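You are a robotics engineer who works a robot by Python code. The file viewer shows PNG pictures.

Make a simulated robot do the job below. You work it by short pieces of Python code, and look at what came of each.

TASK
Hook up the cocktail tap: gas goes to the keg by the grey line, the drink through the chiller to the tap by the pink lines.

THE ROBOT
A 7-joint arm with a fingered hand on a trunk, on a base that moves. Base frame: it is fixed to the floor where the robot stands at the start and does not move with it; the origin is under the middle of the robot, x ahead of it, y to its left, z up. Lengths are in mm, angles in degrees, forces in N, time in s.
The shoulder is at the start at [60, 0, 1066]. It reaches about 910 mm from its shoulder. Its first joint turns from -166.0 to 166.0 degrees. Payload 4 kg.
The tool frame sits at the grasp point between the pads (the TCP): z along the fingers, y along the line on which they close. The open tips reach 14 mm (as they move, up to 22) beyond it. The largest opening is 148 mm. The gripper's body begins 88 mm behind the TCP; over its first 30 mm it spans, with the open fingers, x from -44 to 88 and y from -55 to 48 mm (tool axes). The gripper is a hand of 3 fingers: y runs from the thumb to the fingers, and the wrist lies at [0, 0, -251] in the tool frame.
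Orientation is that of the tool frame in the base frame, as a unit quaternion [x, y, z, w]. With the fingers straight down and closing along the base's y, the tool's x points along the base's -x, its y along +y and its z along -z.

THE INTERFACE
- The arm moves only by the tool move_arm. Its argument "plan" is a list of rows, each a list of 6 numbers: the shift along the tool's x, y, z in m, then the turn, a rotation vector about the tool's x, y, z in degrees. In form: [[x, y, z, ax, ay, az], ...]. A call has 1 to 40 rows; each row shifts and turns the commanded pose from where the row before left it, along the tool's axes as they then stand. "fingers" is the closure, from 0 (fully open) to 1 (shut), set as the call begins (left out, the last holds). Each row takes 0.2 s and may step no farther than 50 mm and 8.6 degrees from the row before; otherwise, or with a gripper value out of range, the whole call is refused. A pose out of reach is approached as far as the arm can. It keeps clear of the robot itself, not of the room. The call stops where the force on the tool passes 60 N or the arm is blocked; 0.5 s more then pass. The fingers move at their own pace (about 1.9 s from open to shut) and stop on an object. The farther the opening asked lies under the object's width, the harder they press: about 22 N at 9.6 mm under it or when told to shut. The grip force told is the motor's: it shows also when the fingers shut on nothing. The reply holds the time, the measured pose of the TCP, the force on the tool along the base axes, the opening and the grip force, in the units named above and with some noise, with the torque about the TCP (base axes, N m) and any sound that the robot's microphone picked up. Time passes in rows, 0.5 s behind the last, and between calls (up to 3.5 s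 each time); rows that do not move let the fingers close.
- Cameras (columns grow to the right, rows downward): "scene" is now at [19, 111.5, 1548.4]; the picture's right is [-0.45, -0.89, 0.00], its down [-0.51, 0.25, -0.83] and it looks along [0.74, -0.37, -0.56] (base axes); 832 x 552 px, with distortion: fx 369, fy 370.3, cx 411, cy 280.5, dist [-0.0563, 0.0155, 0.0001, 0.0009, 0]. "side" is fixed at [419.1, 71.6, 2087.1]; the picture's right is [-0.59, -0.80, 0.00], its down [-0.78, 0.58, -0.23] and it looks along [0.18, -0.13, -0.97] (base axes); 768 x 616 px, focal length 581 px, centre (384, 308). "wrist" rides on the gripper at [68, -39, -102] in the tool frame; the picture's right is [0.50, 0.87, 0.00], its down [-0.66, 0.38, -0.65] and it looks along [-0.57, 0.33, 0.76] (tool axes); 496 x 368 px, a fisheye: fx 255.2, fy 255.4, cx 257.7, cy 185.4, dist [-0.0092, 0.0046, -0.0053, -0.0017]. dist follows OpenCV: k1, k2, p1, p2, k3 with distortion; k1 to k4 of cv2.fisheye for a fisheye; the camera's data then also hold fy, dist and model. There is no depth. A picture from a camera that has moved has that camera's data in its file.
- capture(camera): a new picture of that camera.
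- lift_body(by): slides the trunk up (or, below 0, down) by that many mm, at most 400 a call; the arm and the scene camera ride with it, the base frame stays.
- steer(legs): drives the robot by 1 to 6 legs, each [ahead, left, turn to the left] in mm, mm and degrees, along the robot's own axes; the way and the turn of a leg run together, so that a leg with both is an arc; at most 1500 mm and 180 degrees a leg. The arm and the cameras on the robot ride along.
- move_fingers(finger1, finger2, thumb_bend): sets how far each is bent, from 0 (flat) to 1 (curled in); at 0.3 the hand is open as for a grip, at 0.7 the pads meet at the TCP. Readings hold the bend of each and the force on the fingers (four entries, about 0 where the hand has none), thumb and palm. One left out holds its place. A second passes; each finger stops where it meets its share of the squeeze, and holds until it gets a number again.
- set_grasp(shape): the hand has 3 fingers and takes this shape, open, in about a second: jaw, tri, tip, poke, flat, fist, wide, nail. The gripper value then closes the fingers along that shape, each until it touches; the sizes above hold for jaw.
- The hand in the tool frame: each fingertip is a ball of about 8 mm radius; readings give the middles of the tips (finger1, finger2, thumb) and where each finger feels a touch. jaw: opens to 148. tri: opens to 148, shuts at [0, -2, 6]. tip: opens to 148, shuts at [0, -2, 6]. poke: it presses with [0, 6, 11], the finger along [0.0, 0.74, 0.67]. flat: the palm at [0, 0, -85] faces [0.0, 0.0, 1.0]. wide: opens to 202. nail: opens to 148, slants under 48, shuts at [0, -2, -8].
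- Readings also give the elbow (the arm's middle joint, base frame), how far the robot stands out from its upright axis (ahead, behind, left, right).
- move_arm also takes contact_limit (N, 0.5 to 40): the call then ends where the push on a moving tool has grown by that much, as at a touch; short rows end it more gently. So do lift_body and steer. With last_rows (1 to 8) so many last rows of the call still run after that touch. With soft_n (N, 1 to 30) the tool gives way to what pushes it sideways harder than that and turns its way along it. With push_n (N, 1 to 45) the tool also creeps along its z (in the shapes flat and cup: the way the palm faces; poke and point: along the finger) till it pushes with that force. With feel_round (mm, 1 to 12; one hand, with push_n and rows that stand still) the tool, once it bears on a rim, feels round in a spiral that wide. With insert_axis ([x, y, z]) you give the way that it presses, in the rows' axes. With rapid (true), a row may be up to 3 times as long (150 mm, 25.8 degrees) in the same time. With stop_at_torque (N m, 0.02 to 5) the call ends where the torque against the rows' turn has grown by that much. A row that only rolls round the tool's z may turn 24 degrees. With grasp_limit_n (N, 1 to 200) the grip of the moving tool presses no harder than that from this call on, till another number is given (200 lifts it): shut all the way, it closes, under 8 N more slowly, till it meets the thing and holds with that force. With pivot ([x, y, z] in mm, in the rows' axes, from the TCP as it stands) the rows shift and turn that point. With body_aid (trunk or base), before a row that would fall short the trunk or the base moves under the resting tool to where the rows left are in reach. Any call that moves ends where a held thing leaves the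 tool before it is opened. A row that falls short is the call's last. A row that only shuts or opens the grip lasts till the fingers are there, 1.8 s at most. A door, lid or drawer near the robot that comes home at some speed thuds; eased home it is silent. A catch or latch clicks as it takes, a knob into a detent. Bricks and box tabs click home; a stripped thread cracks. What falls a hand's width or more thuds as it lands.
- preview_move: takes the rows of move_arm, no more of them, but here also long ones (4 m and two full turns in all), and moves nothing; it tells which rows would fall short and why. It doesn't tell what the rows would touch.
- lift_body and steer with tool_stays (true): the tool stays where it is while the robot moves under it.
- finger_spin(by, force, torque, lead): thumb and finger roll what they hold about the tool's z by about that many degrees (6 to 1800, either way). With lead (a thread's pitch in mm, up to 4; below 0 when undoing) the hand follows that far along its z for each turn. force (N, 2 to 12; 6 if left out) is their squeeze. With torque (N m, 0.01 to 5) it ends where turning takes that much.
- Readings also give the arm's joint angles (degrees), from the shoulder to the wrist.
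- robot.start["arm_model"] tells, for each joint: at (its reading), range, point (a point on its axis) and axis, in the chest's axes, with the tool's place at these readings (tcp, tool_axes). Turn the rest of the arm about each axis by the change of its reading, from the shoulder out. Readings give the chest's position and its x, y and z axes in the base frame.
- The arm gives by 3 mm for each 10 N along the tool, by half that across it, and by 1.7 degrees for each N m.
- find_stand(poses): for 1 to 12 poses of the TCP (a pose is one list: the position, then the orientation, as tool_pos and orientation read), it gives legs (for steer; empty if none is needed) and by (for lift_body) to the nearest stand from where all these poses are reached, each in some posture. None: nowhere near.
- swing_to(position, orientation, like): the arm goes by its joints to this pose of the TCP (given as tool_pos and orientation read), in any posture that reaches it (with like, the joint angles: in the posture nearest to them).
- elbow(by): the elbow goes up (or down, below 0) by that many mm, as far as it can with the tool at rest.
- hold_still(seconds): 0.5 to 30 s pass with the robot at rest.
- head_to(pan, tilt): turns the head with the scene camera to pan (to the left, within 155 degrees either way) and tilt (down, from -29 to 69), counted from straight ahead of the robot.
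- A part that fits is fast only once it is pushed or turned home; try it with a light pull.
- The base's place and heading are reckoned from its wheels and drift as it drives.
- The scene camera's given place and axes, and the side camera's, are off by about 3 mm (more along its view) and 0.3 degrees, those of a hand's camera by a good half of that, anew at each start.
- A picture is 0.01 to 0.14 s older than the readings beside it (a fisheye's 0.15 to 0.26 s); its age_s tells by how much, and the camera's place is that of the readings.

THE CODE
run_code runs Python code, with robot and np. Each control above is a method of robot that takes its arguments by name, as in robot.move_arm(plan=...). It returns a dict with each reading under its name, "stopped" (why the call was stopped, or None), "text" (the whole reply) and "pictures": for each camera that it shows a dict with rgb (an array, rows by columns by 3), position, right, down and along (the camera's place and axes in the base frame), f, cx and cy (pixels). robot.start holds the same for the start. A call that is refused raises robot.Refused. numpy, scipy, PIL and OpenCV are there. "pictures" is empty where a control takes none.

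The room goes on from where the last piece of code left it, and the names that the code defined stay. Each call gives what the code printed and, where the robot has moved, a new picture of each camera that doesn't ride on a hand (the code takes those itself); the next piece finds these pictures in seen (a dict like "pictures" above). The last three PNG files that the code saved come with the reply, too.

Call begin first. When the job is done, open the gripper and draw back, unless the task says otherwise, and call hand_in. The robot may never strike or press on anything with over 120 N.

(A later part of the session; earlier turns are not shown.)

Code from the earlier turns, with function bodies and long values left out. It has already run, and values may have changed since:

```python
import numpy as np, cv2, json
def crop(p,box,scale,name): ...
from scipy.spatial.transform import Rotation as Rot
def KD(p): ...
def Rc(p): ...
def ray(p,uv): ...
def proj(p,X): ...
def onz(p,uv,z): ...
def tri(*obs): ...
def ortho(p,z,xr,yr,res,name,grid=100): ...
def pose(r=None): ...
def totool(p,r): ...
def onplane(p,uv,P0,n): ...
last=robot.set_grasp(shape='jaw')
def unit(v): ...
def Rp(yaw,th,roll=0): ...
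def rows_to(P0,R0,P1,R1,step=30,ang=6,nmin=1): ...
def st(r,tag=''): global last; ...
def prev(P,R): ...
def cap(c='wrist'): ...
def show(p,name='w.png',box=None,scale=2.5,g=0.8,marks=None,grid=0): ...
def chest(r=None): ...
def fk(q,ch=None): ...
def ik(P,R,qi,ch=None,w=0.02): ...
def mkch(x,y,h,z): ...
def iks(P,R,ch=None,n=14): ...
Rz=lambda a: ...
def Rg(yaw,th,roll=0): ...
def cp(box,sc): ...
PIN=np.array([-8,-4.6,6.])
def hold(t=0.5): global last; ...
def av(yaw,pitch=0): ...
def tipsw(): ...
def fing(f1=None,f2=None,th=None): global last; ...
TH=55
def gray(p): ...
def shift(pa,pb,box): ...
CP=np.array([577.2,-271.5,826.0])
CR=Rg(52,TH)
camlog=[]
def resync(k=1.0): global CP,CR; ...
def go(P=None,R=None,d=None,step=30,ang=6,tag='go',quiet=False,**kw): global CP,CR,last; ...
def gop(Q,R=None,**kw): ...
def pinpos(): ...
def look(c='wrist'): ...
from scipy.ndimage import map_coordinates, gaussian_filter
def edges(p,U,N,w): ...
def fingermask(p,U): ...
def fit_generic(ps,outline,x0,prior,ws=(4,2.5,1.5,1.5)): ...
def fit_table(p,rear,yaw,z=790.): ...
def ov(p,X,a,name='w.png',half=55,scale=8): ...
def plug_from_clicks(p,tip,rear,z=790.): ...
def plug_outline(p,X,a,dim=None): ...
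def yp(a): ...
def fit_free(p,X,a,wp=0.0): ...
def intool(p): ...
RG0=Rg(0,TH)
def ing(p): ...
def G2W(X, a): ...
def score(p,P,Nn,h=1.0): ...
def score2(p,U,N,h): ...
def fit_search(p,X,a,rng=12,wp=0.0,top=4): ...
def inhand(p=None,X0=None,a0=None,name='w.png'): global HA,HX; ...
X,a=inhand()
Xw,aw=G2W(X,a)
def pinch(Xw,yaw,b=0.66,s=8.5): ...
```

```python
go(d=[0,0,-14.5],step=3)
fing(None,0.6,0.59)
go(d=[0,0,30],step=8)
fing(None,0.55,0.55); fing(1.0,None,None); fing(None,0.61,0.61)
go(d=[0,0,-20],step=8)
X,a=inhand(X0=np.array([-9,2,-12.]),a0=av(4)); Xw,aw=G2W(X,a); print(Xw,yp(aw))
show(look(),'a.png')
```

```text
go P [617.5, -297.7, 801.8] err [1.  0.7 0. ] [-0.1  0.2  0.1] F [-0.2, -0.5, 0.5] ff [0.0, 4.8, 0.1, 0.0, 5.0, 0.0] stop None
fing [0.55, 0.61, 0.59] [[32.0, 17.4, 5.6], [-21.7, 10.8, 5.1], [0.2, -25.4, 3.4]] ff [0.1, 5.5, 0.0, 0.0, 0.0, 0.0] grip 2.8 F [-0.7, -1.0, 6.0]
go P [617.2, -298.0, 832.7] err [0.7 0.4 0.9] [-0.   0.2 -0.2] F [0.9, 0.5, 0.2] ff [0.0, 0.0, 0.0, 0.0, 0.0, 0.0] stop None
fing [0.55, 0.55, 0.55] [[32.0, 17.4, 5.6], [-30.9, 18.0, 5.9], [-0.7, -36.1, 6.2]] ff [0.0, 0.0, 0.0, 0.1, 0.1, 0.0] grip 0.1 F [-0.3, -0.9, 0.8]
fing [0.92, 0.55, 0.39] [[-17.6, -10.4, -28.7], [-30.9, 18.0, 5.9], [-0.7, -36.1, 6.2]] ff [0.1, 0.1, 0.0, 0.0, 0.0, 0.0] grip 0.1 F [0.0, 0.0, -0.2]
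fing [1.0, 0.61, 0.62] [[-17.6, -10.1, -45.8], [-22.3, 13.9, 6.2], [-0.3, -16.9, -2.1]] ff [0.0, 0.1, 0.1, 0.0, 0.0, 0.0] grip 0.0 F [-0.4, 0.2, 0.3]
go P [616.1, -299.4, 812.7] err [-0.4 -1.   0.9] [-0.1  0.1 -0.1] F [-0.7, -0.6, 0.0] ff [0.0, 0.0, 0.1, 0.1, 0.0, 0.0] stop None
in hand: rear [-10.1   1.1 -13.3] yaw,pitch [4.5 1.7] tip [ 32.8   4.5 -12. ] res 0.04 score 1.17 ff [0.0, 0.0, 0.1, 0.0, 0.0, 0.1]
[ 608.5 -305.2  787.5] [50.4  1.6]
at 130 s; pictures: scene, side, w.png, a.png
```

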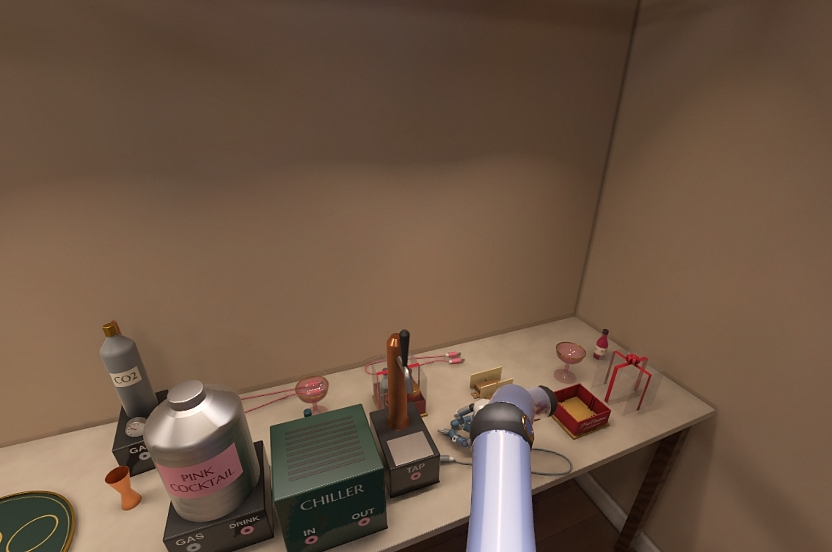

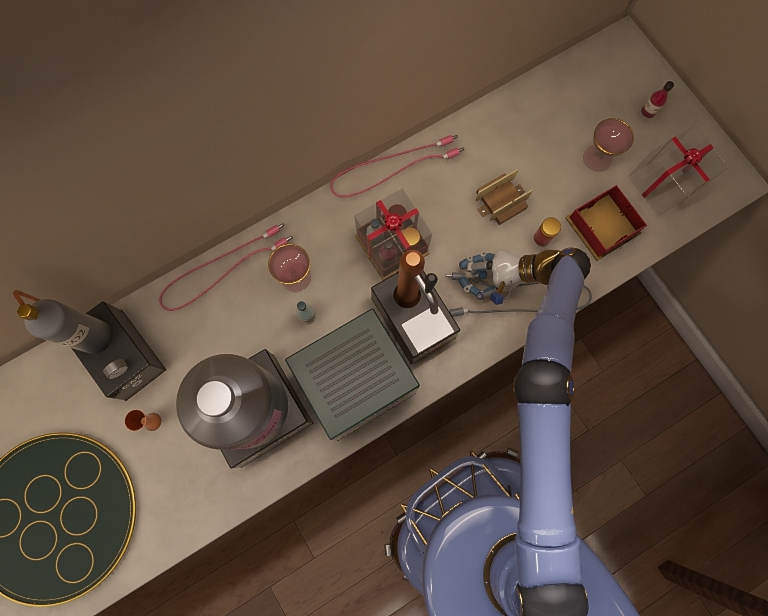

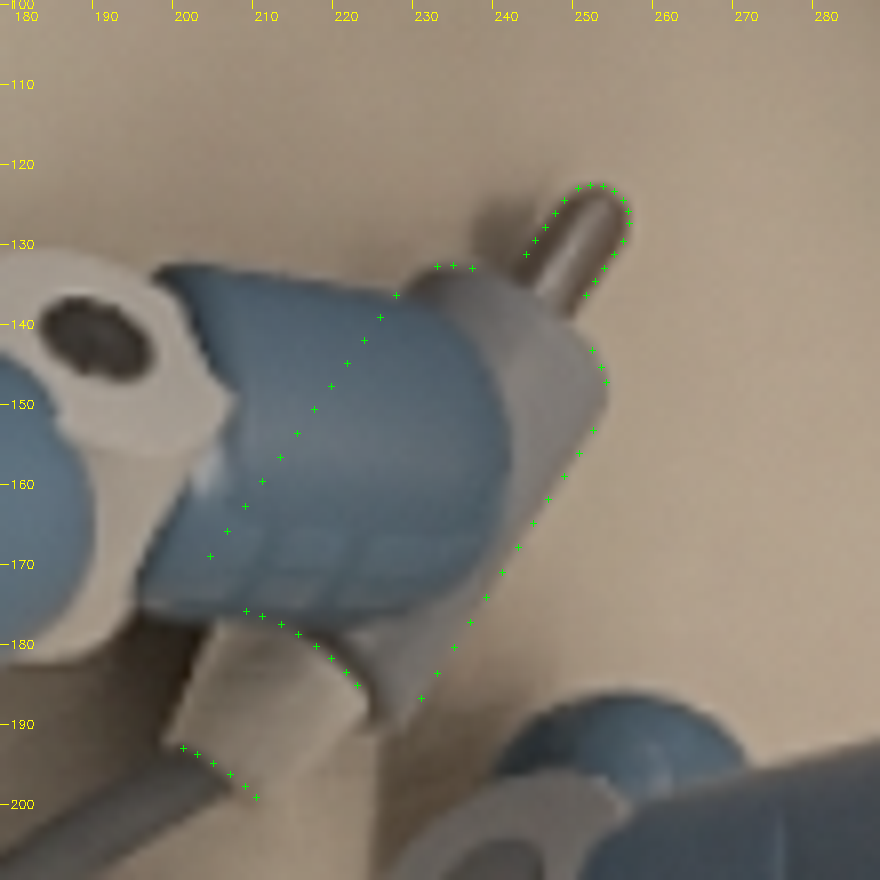

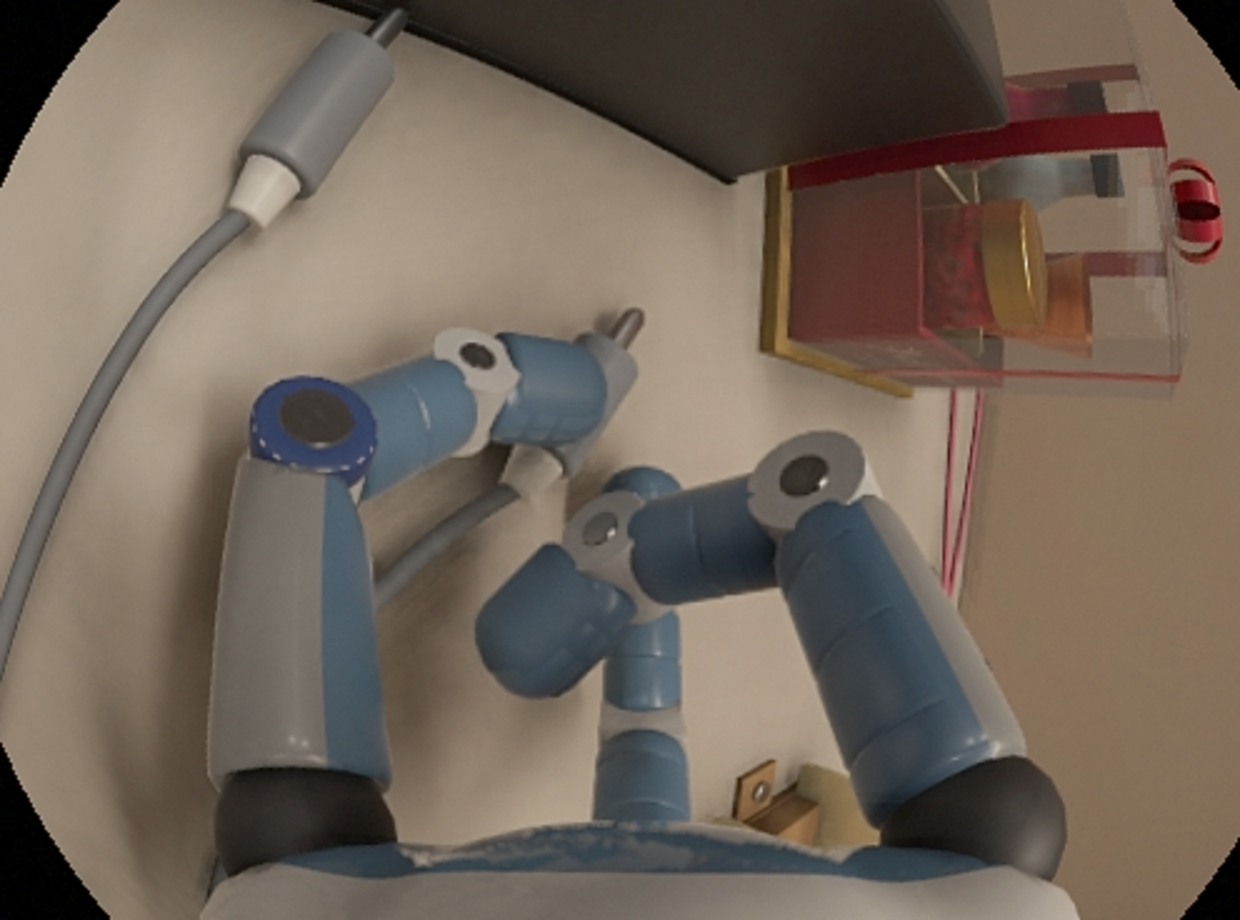

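```python
go(d=[0,0,35],step=8)
def ft(**k):
    robot.move_fingers(**k); r=robot.hold_still(seconds=1.0); print(k,r['bend'],r['fingertips'])
for t in [0.5,0.55,0.61,0.66]: ft(thumb_bend=t)
ft(thumb_bend=0.5,finger2=0.55)
for f in [0.9,0.8]:
    ft(finger1=f); ft(thumb_bend=0.55); ft(thumb_bend=0.61,finger2=0.61); ft(thumb_bend=0.5,finger2=0.55)
hold()
```

```text
go P [616.1, -298.4, 846.5] err [-0.4  0.  -0.3] [-0.   0.2 -0.2] F [0.0, 0.0, -0.6] ff [0.0, 0.1, 0.1, 0.0, 0.0, 0.0] stop None
{'thumb_bend': 0.5} [1.0, 0.61, 0.42] [[-17.6, -10.1, -45.8], [-22.3, 13.9, 6.2], [-0.3, -34.0, 0.3]]
{'thumb_bend': 0.55} [1.0, 0.61, 0.56] [[-17.6, -10.1, -45.8], [-22.3, 13.9, 6.2], [0.0, -26.4, -1.6]]
{'thumb_bend': 0.61} [1.0, 0.61, 0.62] [[-17.6, -10.1, -45.8], [-22.3, 13.9, 6.2], [0.2, -15.8, -1.9]]
{'thumb_bend': 0.66} [1.0, 0.61, 0.67] [[-17.6, -10.1, -45.8], [-22.3, 13.9, 6.2], [0.5, -8.2, -1.1]]
{'thumb_bend': 0.5, 'finger2': 0.55} [1.0, 0.55, 0.42] [[-17.6, -10.1, -45.8], [-30.7, 18.4, 6.3], [0.5, -34.3, -1.0]]
{'finger1': 0.9} [0.9, 0.55, 0.42] [[-16.1, -9.2, -25.9], [-30.7, 18.4, 6.3], [0.5, -34.3, -1.0]]
{'thumb_bend': 0.55} [0.9, 0.55, 0.56] [[-16.1, -9.2, -25.9], [-30.7, 18.4, 6.3], [-0.4, -26.1, -1.7]]
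{'thumb_bend': 0.61, 'finger2': 0.61} [0.9, 0.61, 0.62] [[-16.1, -9.2, -25.9], [-21.7, 12.9, 5.9], [-0.5, -15.4, -2.5]]
{'thumb_bend': 0.5, 'finger2': 0.55} [0.9, 0.55, 0.42] [[-16.1, -9.2, -25.9], [-30.4, 17.9, 5.9], [0.2, -33.2, -1.0]]
{'finger1': 0.8} [0.8, 0.55, 0.5] [[-7.3, -3.5, -8.4], [-30.4, 17.9, 5.9], [0.4, -39.2, 3.4]]
{'thumb_bend': 0.55} [0.8, 0.55, 0.55] [[-7.3, -3.5, -8.4], [-30.4, 17.9, 5.9], [-0.4, -36.1, 6.5]]
{'thumb_bend': 0.61, 'finger2': 0.61} [0.8, 0.61, 0.61] [[-7.3, -3.5, -8.4], [-22.0, 13.0, 6.5], [-0.1, -24.7, 6.0]]
{'thumb_bend': 0.5, 'finger2': 0.55} [0.8, 0.55, 0.51] [[-7.3, -3.5, -8.4], [-30.8, 18.0, 6.2], [0.1, -45.5, 5.0]]
at 157 s; pictures: scene, side
```

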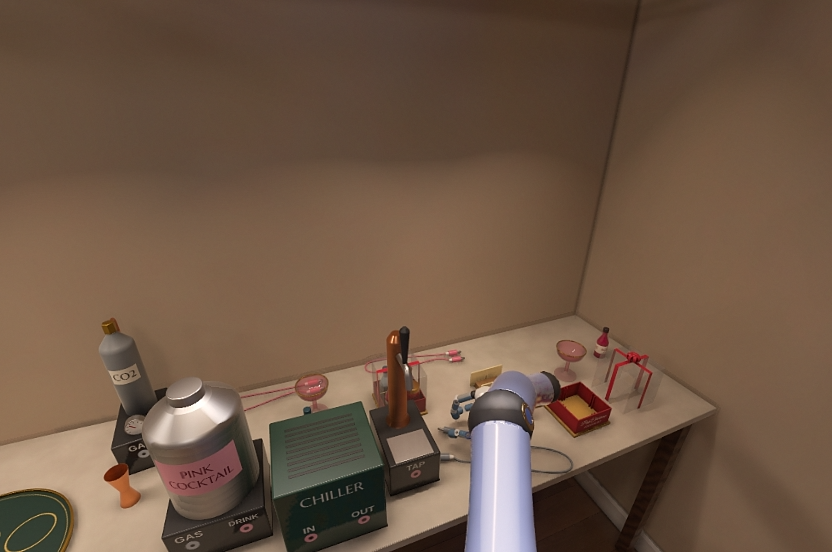

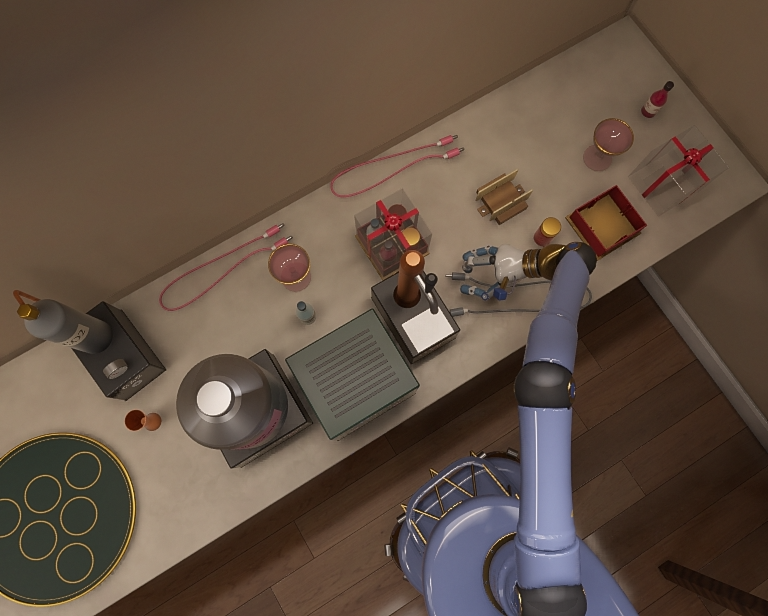

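```python
ft(thumb_bend=0.6,finger2=0.6)
for f in [0.82,0.835,0.85,0.865]:
    ft(finger1=f,thumb_bend=0.62,finger2=0.62)
    hold(); t=(np.array(last['fingertips'])-PIN)@RG0.T; print('   G:',t.round(1).tolist())
```

```text
{'thumb_bend': 0.6, 'finger2': 0.6} [0.8, 0.6, 0.6] [[-7.3, -3.5, -8.4], [-22.3, 13.0, 6.4], [0.3, -25.6, 5.8]]
{'finger1': 0.82, 'thumb_bend': 0.62, 'finger2': 0.62} [0.82, 0.62, 0.62] [[-8.9, -5.8, -11.9], [-20.6, 11.8, 6.6], [0.5, -22.4, 6.3]]
   G: [[-15.5, 0.6, 9.1], [-1.1, -20.5, -2.6], [-0.6, 19.7, -1.4]]
{'finger1': 0.835, 'thumb_bend': 0.62, 'finger2': 0.62} [0.83, 0.62, 0.62] [[-9.2, -6.1, -14.0], [-20.6, 11.8, 6.6], [0.5, -22.4, 6.3]]
   G: [[-17.4, 0.7, 10.0], [-1.1, -20.5, -2.6], [-0.6, 19.7, -1.4]]
{'finger1': 0.85, 'thumb_bend': 0.62, 'finger2': 0.62} [0.85, 0.62, 0.63] [[-11.6, -6.9, -16.9], [-20.6, 11.8, 6.6], [-0.5, -14.8, -0.7]]
   G: [[-21.2, 0.2, 9.6], [-1.1, -20.5, -2.6], [-4.7, 12.6, 5.0]]
{'finger1': 0.865, 'thumb_bend': 0.62, 'finger2': 0.62} [0.86, 0.62, 0.64] [[-11.6, -8.6, -19.2], [-20.6, 11.8, 6.6], [0.1, -13.4, -1.6]]
   G: [[-23.6, 1.7, 10.3], [-1.1, -20.5, -2.6], [-4.7, 11.7, 6.5]]
at 169 s; pictures: scene, side
```

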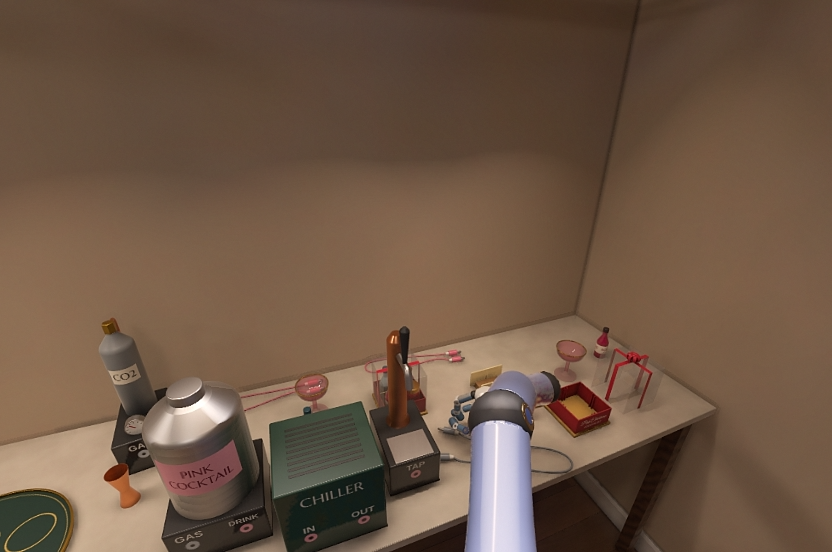

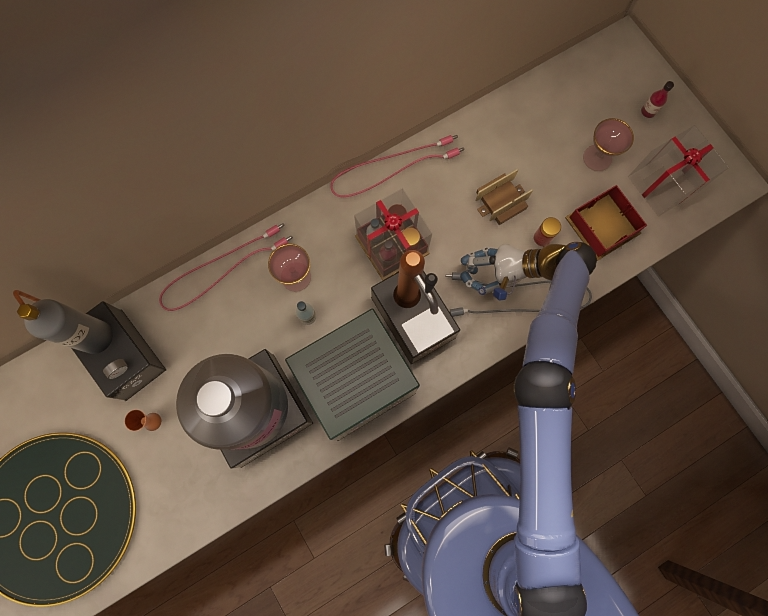

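```python
fing(0.845,0.61,0.61); print(((np.array(last['fingertips'])-PIN)@RG0.T).round(1).tolist())
def pinch(Xw,yaw,b=0.66,s=8.0):
    Q=Xw+s*av(yaw)
    gop(Q+[0,0,6],Rg(yaw,TH),step=5,quiet=True)
    fing(None,0.634,0.634)
    r=go(d=[0,0,-9],step=0.8,contact_limit=2.0); print(last.get('touch'))
    go(d=[0,0,0.7],quiet=True)
    inhand(name='a.png')
    fing(None,b,b); print(last.get('touch'))
    inhand(name=None)
pinch(Xw,50.4)
go(d=[0,0,15],step=4); inhand()
```

```text
fing [0.84, 0.61, 0.62] [[-11.5, -6.6, -14.7], [-21.0, 11.8, 5.6], [-0.1, -15.8, -0.7]] ff [0.0, 0.1, 0.0, 0.1, 0.0, 0.0] grip 0.1 F [0.5, 1.2, 0.2]
[[-19.3, -0.0, 8.6], [-2.1, -20.7, -2.3], [-4.8, 13.6, 4.9]]
fing [0.84, 0.63, 0.64] [[-11.5, -6.6, -14.7], [-18.9, 10.2, 6.0], [-0.3, -14.3, -1.1]] ff [0.1, 0.1, 0.0, 0.0, 0.3, 0.1] grip 0.3 F [0.0, -0.1, 0.3]
go P [613.6, -297.6, 800.5] err [-0.2  1.1  5. ] [-0.3  0.  -0.3] F [0.6, 0.4, 3.3] ff [0.8, 5.7, 0.0, 0.0, 4.2, 0.1] stop stopped in row 8: the force on the tool changed by as much as was asked; the commanded pose now lies on the row's line, as far along as the tool got
[[-18.0, -10.0, -8.9], [-14.8, 4.3, 6.1], [-5.1, -11.2, 4.9]]
in hand: rear [-5.5 -9.8 -3.8] yaw,pitch [ 4.1 18.9] tip [35.1 -6.8 10.1] res 0.026 score 0.88 ff [0.1, 7.2, 0.0, 0.0, 8.9, 0.0]
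fing [0.84, 0.63, 0.67] [[-11.2, -7.2, -14.6], [-14.6, 13.2, 8.7], [-0.3, -10.2, 0.6]] ff [0.0, 6.9, 0.1, 0.0, 7.4, 0.1] grip 7.2 F [0.6, 0.2, 0.2]
[None, [-12.2, 8.4, 8.3], [-4.7, -6.8, 7.2]]
in hand: rear [-3.2 -6.1 -1.8] yaw,pitch [4.6 8.8] tip [39.1 -2.7  4.8] res 0.04 score 0.88 ff [0.0, 7.0, 0.1, 0.0, 7.5, 0.0]
go P [612.4, -299.0, 815.0] err [-1.2 -1.4 -1.2] [0.2 0.1 0.1] F [0.5, -0.5, -0.6] ff [0.1, 6.9, 0.0, 0.0, 7.4, 0.0] stop None
in hand: rear [-3.8 -6.1 -1.3] yaw,pitch [5.7 9.6] tip [38.4 -1.9  5.8] res 0.041 score 0.93 ff [0.0, 7.0, 0.0, 0.0, 7.3, 0.0]
at 181 s; pictures: scene, side, a.png, w.png
```

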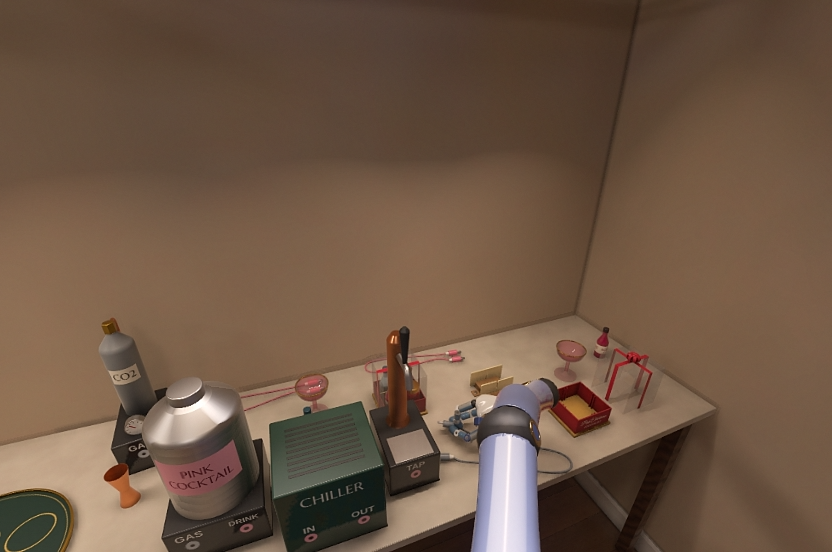

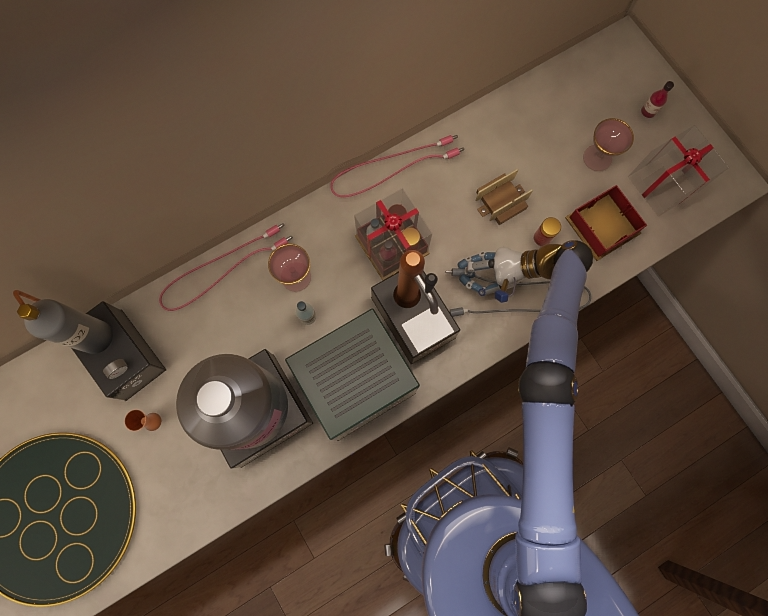

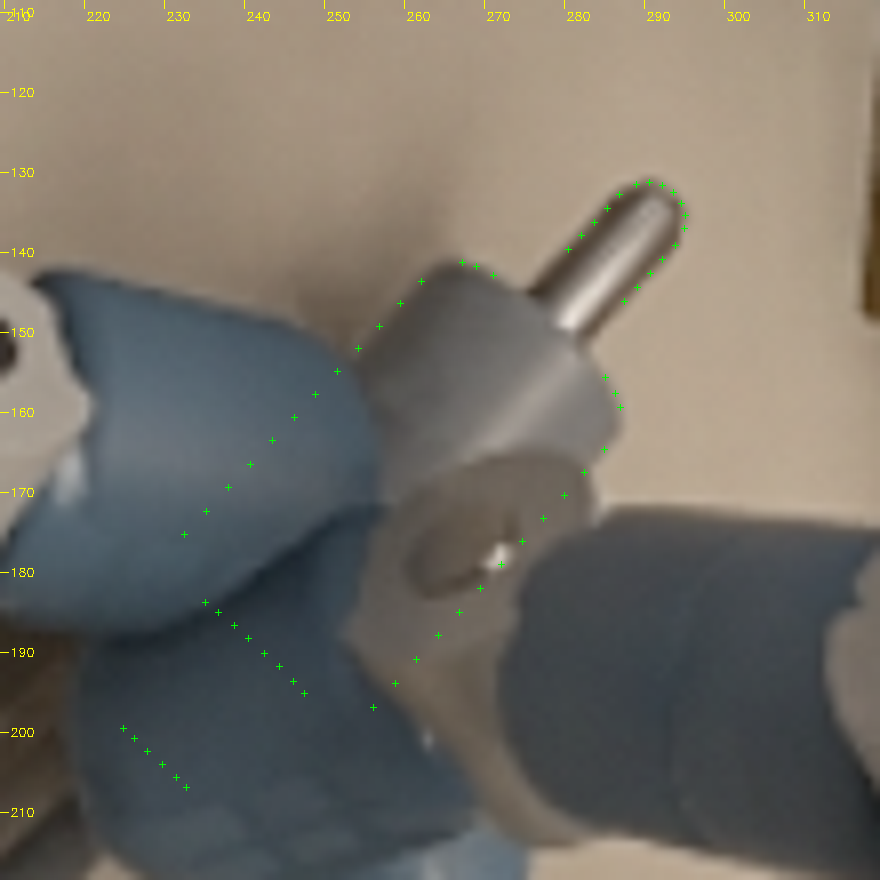

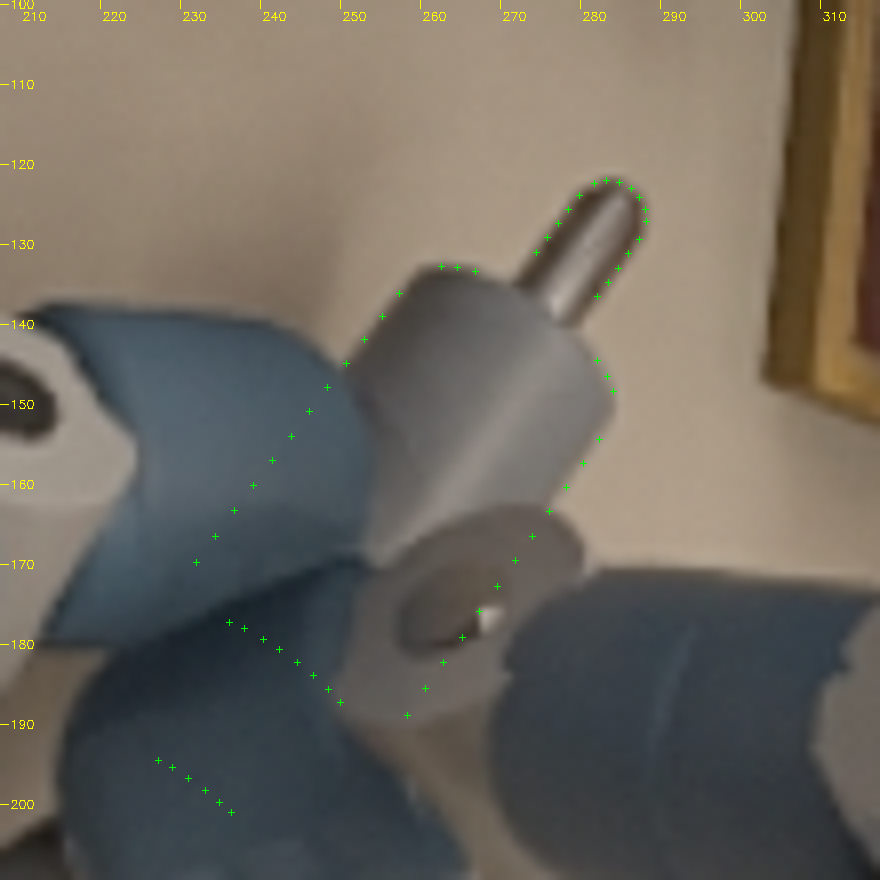

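```python
go(d=[0,0,-14.5],step=2,contact_limit=2)
fing(None,0.6,0.55)
go(d=[0,0,30],step=6)
fing(0.55,0.55,0.55)
go(d=[-25,-30,40])
def Rg(yaw,th,roll=0): return Rp(yaw,th,roll)
PIN=np.array([0,9.2,6.]); RG0=Rg(0,TH)
q,e=ik(CP,Rg(50,TH),np.array(last['joint angles'])+[0,0,0,0,0,0,120]); print(q,e)
go(R=Rg(50,TH),ang=8); print(last['joint angles'])
fing(None,None,1.0); fing(0.61,0.61,None); print(((np.array(last['fingertips'])-PIN)@RG0.T).round(1).tolist())
gop(Xw+[0,0,25]+av(50)*5)
p=look(); show(p,'a.png',grid=50)
X,a=inhand(p,X0=np.array([-5,0,-25.])); Xw,aw=G2W(X,a); print(Xw,yp(aw))
```

```text
go P [613.4, -297.2, 801.4] err [-0.2  0.4 -0.3] [0.2 0.1 0.1] F [-0.4, -0.4, -1.0] ff [0.1, 6.9, 0.1, 0.1, 7.4, 0.0] stop None
fing [0.84, 0.6, 0.56] [[-11.2, -7.2, -14.6], [-22.2, 14.4, 5.8], [-0.6, -26.7, -1.2]] ff [0.1, 1.7, 0.0, 0.0, 0.0, 0.1] grip 0.8 F [-0.4, 0.4, 2.1]
go P [614.5, -300.4, 832.4] err [ 0.9 -2.8  0.7] [ 0.1  0.1 -0.1] F [0.2, 0.7, 0.6] ff [0.1, 0.0, 0.0, 0.1, 0.0, 0.1] stop None
fing [0.55, 0.55, 0.55] [[30.8, 18.1, 6.3], [-31.4, 17.8, 6.0], [0.5, -36.1, 5.8]] ff [0.0, 0.1, 0.0, 0.0, 0.0, 0.0] grip 0.1 F [0.1, -0.3, 0.0]
go P [587.7, -329.0, 870.1] err [-0.9 -1.4 -1.6] [ 0.   0.2 -0. ] F [0.0, 0.1, -0.8] ff [0.0, 0.1, 0.0, 0.1, 0.1, 0.0] stop None
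[ 38.   73.5 -31.9  50.6  82.5  93.1  54.1] 0.00036287897429784847
go P [588.5, -330.4, 870.8] err [-0.1 -2.8 -0.9] [0.1 0.4 0.2] F [0.0, -0.3, -0.9] ff [0.0, 0.0, 0.0, 0.0, 0.0, 0.1] stop None
[37.2, 74.8, -35.3, 48.8, 85.4, 95.0, 55.4]
fing [0.55, 0.55, 1.0] [[30.8, 18.1, 6.3], [-31.4, 17.8, 6.0], [0.0, 27.5, -37.2]] ff [0.0, 0.0, 0.1, 0.0, 0.1, 0.0] grip 0.0 F [-0.8, 0.1, 0.0]
fing [0.61, 0.61, 1.0] [[21.8, 13.1, 6.2], [-21.0, 11.8, 7.1], [0.2, 28.7, -38.1]] ff [0.1, 0.0, 0.0, 0.0, 0.1, 0.0] grip 0.1 F [0.0, -0.1, -0.2]
[[-2.1, -21.8, -3.3], [-0.6, 21.0, -2.8], [-47.3, -0.2, 9.3]]
go P [611.5, -302.0, 823.2] err [-0.4 -0.9 -0.3] [0.2 0.4 0.2] F [0.6, 0.0, -0.6] ff [0.0, 0.0, 0.0, 0.0, 0.0, 0.0] stop None
in hand: rear [ -0.8   0.1 -22.4] yaw,pitch [3.1 1.1] tip [ 42.1   2.4 -21.6] res 0.013 score 1.23 ff [0.0, 0.0, 0.0, 0.0, 0.1, 0.1]
[ 611.1 -301.9  790.1] [53.1  1.1]
at 197 s; pictures: scene, side, a.png, w.png
```

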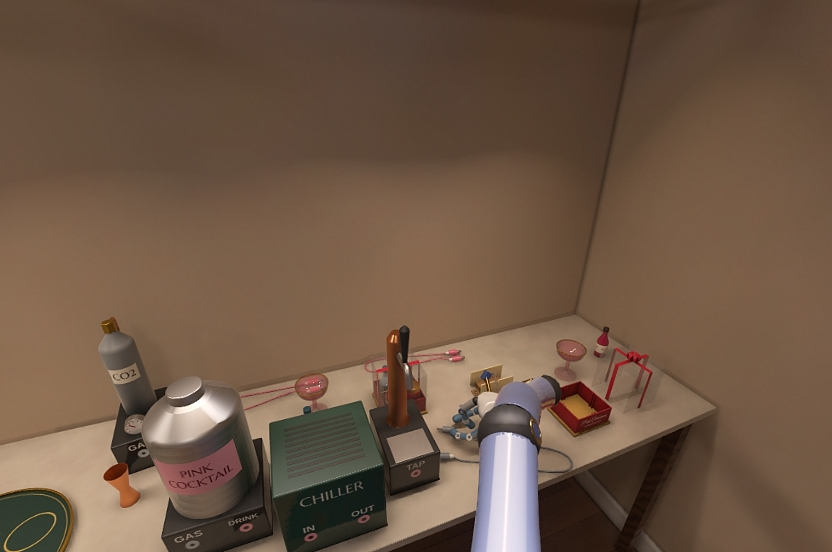

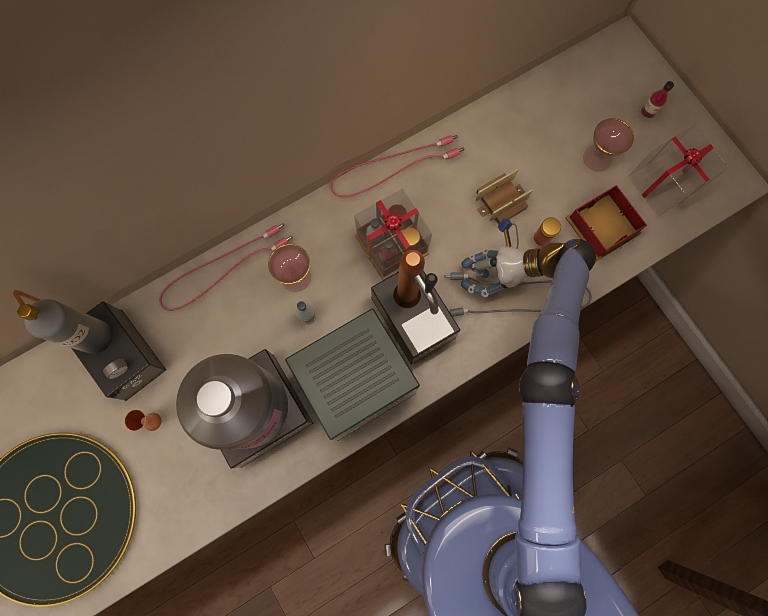

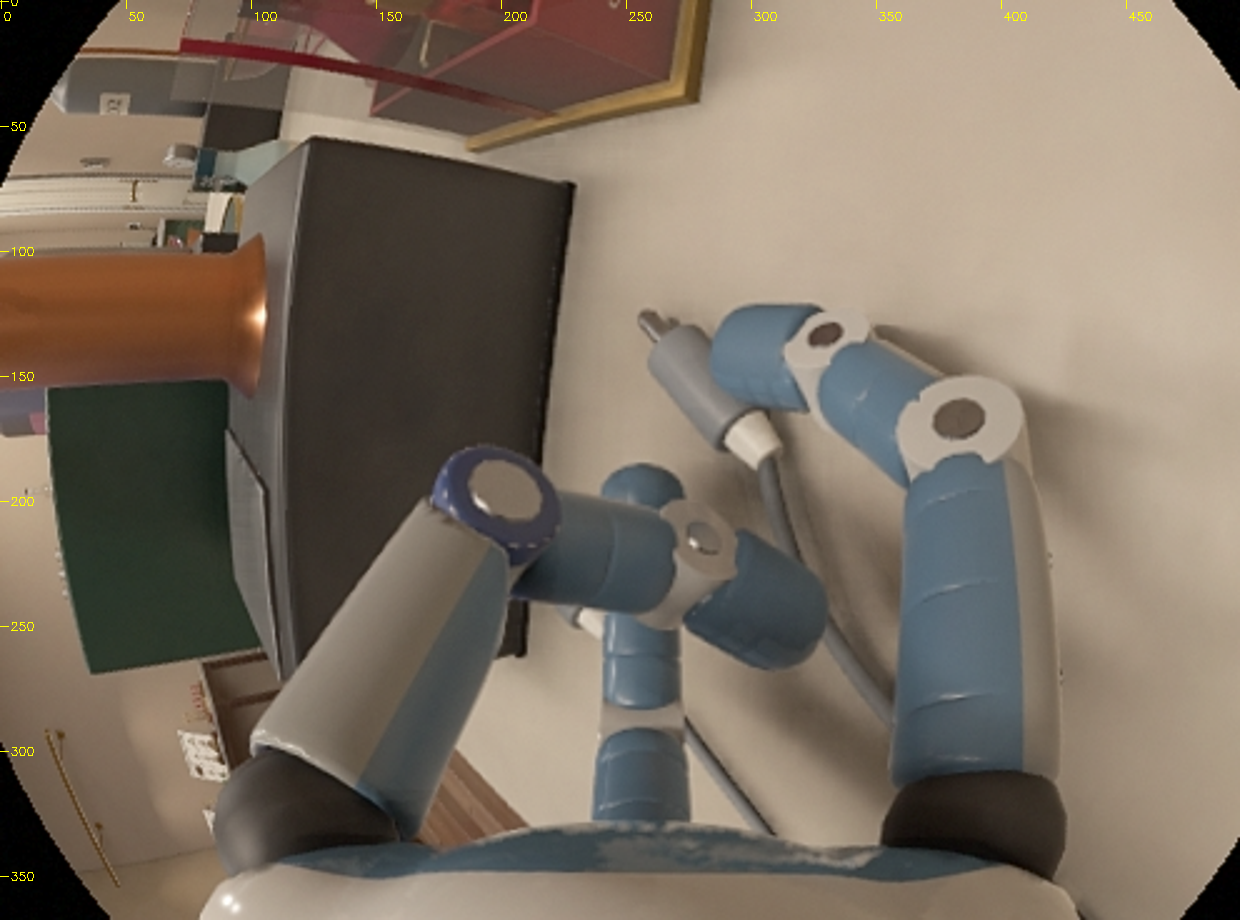

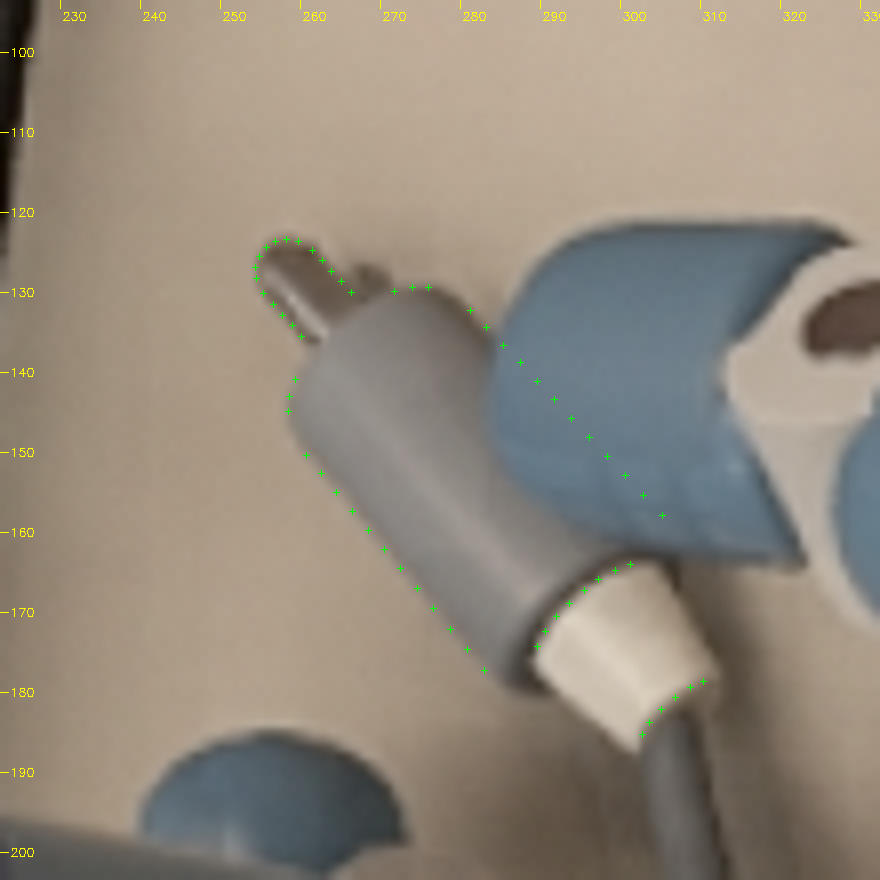

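```python
def pinch(Xw,yaw,b=0.66,s=11.0):
    Q=Xw+s*av(yaw)
    gop(Q+[0,0,14],Rg(yaw,TH),step=5,quiet=True)
    gop(Q+[0,0,7],step=3,quiet=True)
    fing(0.632,0.632,None)
    r=go(d=[0,0,-10],step=0.8,contact_limit=2.0); print(last.get('touch'))
    go(d=[0,0,0.4],quiet=True)
    inhand(name='a.png',X0=np.array([-s,0,-2.]))
    fing(b,b,None); print(last.get('touch'))
    inhand(name=None,X0=HX,a0=HA)
pinch(Xw,53)
go(d=[0,0,15],step=4); inhand(X0=HX,a0=HA)
```

```text
fing [0.63, 0.63, 1.0] [[17.8, 10.2, 5.9], [-18.0, 11.1, 6.0], [-0.1, 29.0, -38.5]] ff [0.0, 0.0, 0.1, 0.0, 0.0, 0.0] grip 0.0 F [1.0, 0.0, 0.1]
go P [618.3, -293.7, 799.9] err [ 0.4 -0.9  1.8] [0.1 0.3 0.2] F [1.0, -0.4, 2.6] ff [1.6, 1.1, 0.0, 0.0, 0.1, 0.0] stop stopped in row 13: the force on the tool changed by as much as was asked; the commanded pose now lies on the row's line, as far along as the tool got
[[21.7, 18.3, 10.9], [-21.4, 18.3, 11.1], None]
in hand: rear [-12.3  -2.1   1.3] yaw,pitch [-1.1 -0. ] tip [30.7 -3.   1.3] res 0.243 score 1.26 ff [1.6, 1.0, 0.0, 0.0, 0.0, 0.0]
fing [0.64, 0.63, 1.0] [[14.3, 11.9, 7.2], [-16.4, 12.1, 7.6], [-0.2, 27.9, -38.2]] ff [5.0, 3.8, 0.1, 0.1, 0.1, 0.0] grip 4.0 F [1.8, 1.2, 3.6]
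[[11.5, 14.2, 9.8], [-11.5, 13.2, 7.8], None]
in hand: rear [-10.7  -0.1  -0.8] yaw,pitch [-0.5  0.1] tip [32.3 -0.4 -0.7] res 0.126 score 1.19 ff [5.0, 3.9, 0.0, 0.0, 0.0, 0.1]
go P [618.1, -295.2, 815.5] err [-0.2 -1.5  0.2] [ 0.1 -0.3 -0.3] F [-0.3, 0.1, -0.6] ff [3.1, 3.1, 0.0, 0.0, 0.0, 0.0] stop None
in hand: rear [-12.6  -0.5  -3. ] yaw,pitch [-1.9 -1.1] tip [30.3 -1.9 -3.8] res 0.019 score 1.23 ff [3.2, 3.1, 0.0, 0.0, 0.0, 0.0]
at 209 s; pictures: scene, side, a.png, w.png
```

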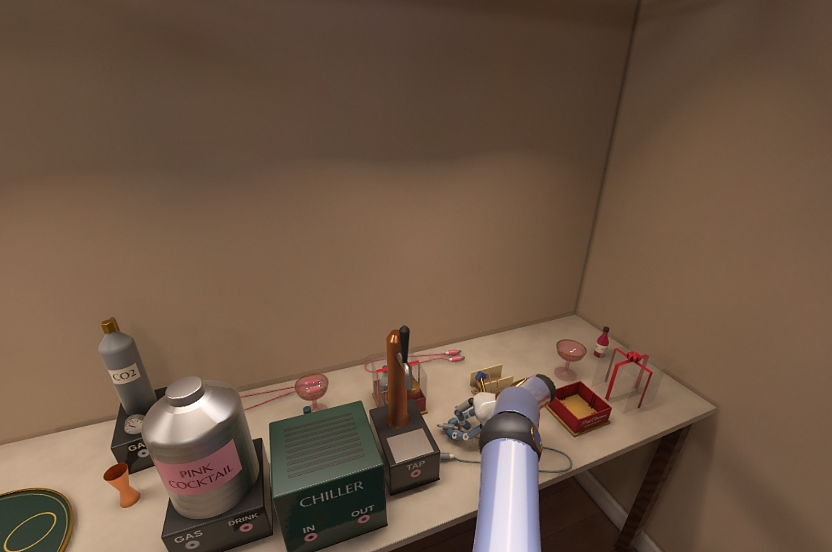

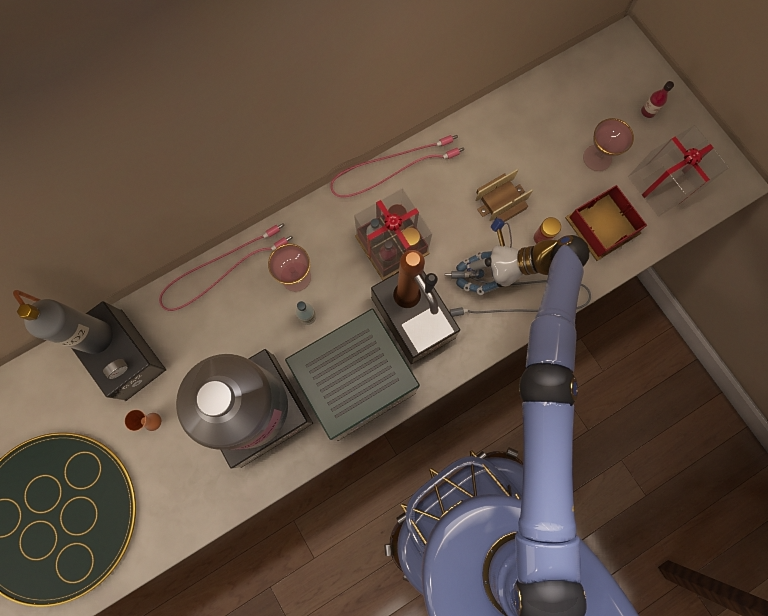

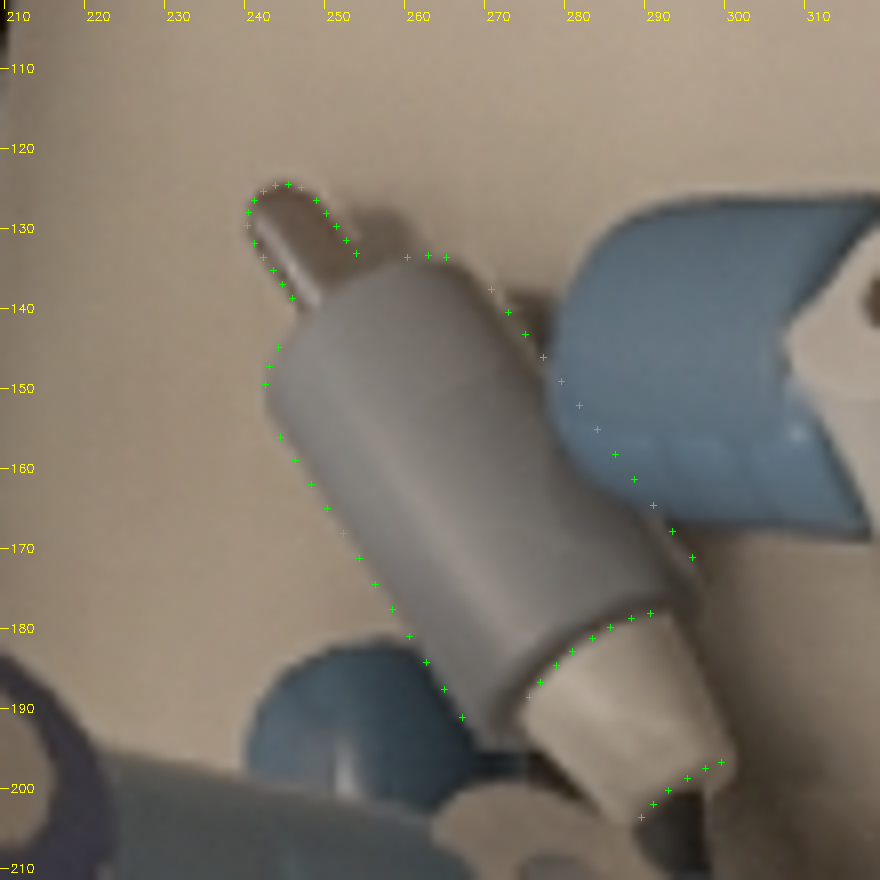

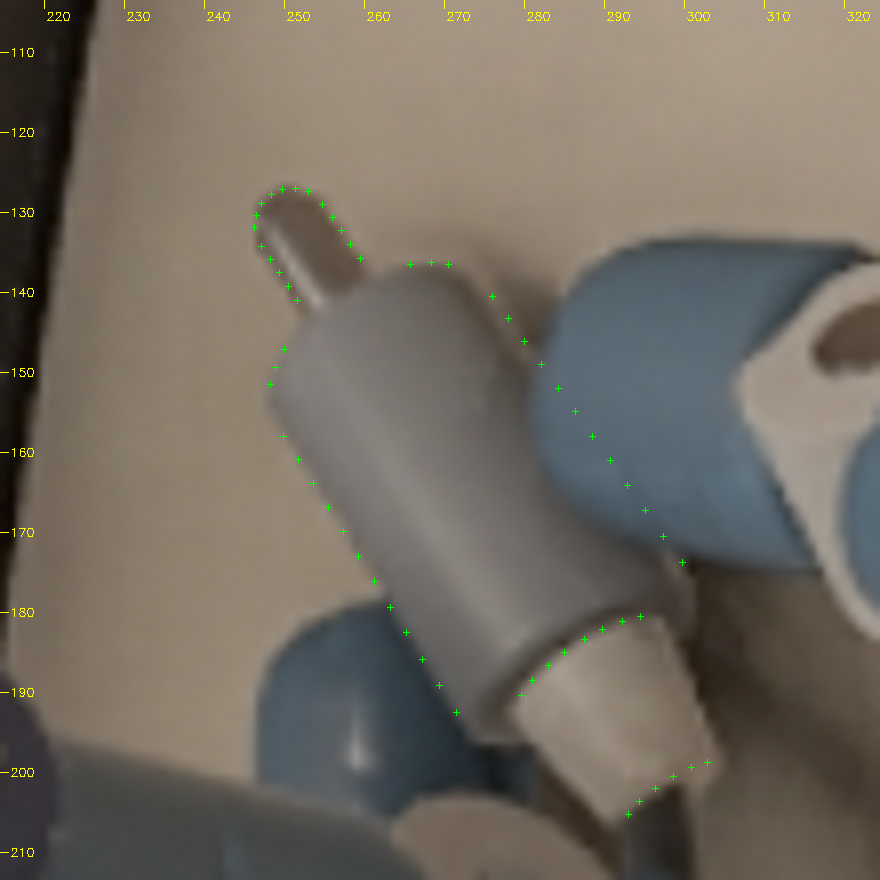

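```python
for b in (0.672,0.684):
    fing(b,b,None); print(last.get('touch')); inhand(X0=HX,a0=HA)
    if last['finger forces'][0]>5.5: break
hold(2); inhand(X0=HX,a0=HA)
```

```text
fing [0.66, 0.65, 1.0] [[15.5, 4.5, 7.0], [-15.2, 4.0, 7.8], [0.4, 28.4, -37.6]] ff [2.9, 2.9, 0.0, 0.0, 0.1, 0.0] grip 2.8 F [0.1, 0.1, -0.8]
[[8.2, 3.8, 7.1], [-9.7, 3.1, 6.8], None]
in hand: rear [  6.2   8.1 -15.7] yaw,pitch [-7.  21.2] tip [46.   3.2 -0.2] res 0.14 score 0.86 ff [3.0, 2.8, 0.1, 0.1, 0.0, 0.1]
fing [0.64, 0.64, 1.0] [[14.8, 11.3, 7.8], [-15.0, 11.3, 6.9], [0.0, 28.6, -38.5]] ff [10.7, 10.8, 0.0, 0.0, 0.1, 0.1] grip 10.6 F [0.8, 0.4, -0.1]
[[8.7, 10.2, 7.7], [-8.5, 9.9, 8.7], None]
in hand: rear [-7.3  2.  -4.6] yaw,pitch [-0.8  3.1] tip [35.6  1.4 -2.3] res 0.087 score 1.19 ff [10.8, 10.8, 0.0, 0.0, 0.0, 0.0]
in hand: rear [-7.8  1.5 -4. ] yaw,pitch [-0.5  2.9] tip [35.2  1.2 -1.8] res 0.082 score 1.21 ff [10.8, 10.8, 0.0, 0.0, 0.0, 0.0]
at 215 s; pictures: scene, side, w.png
```

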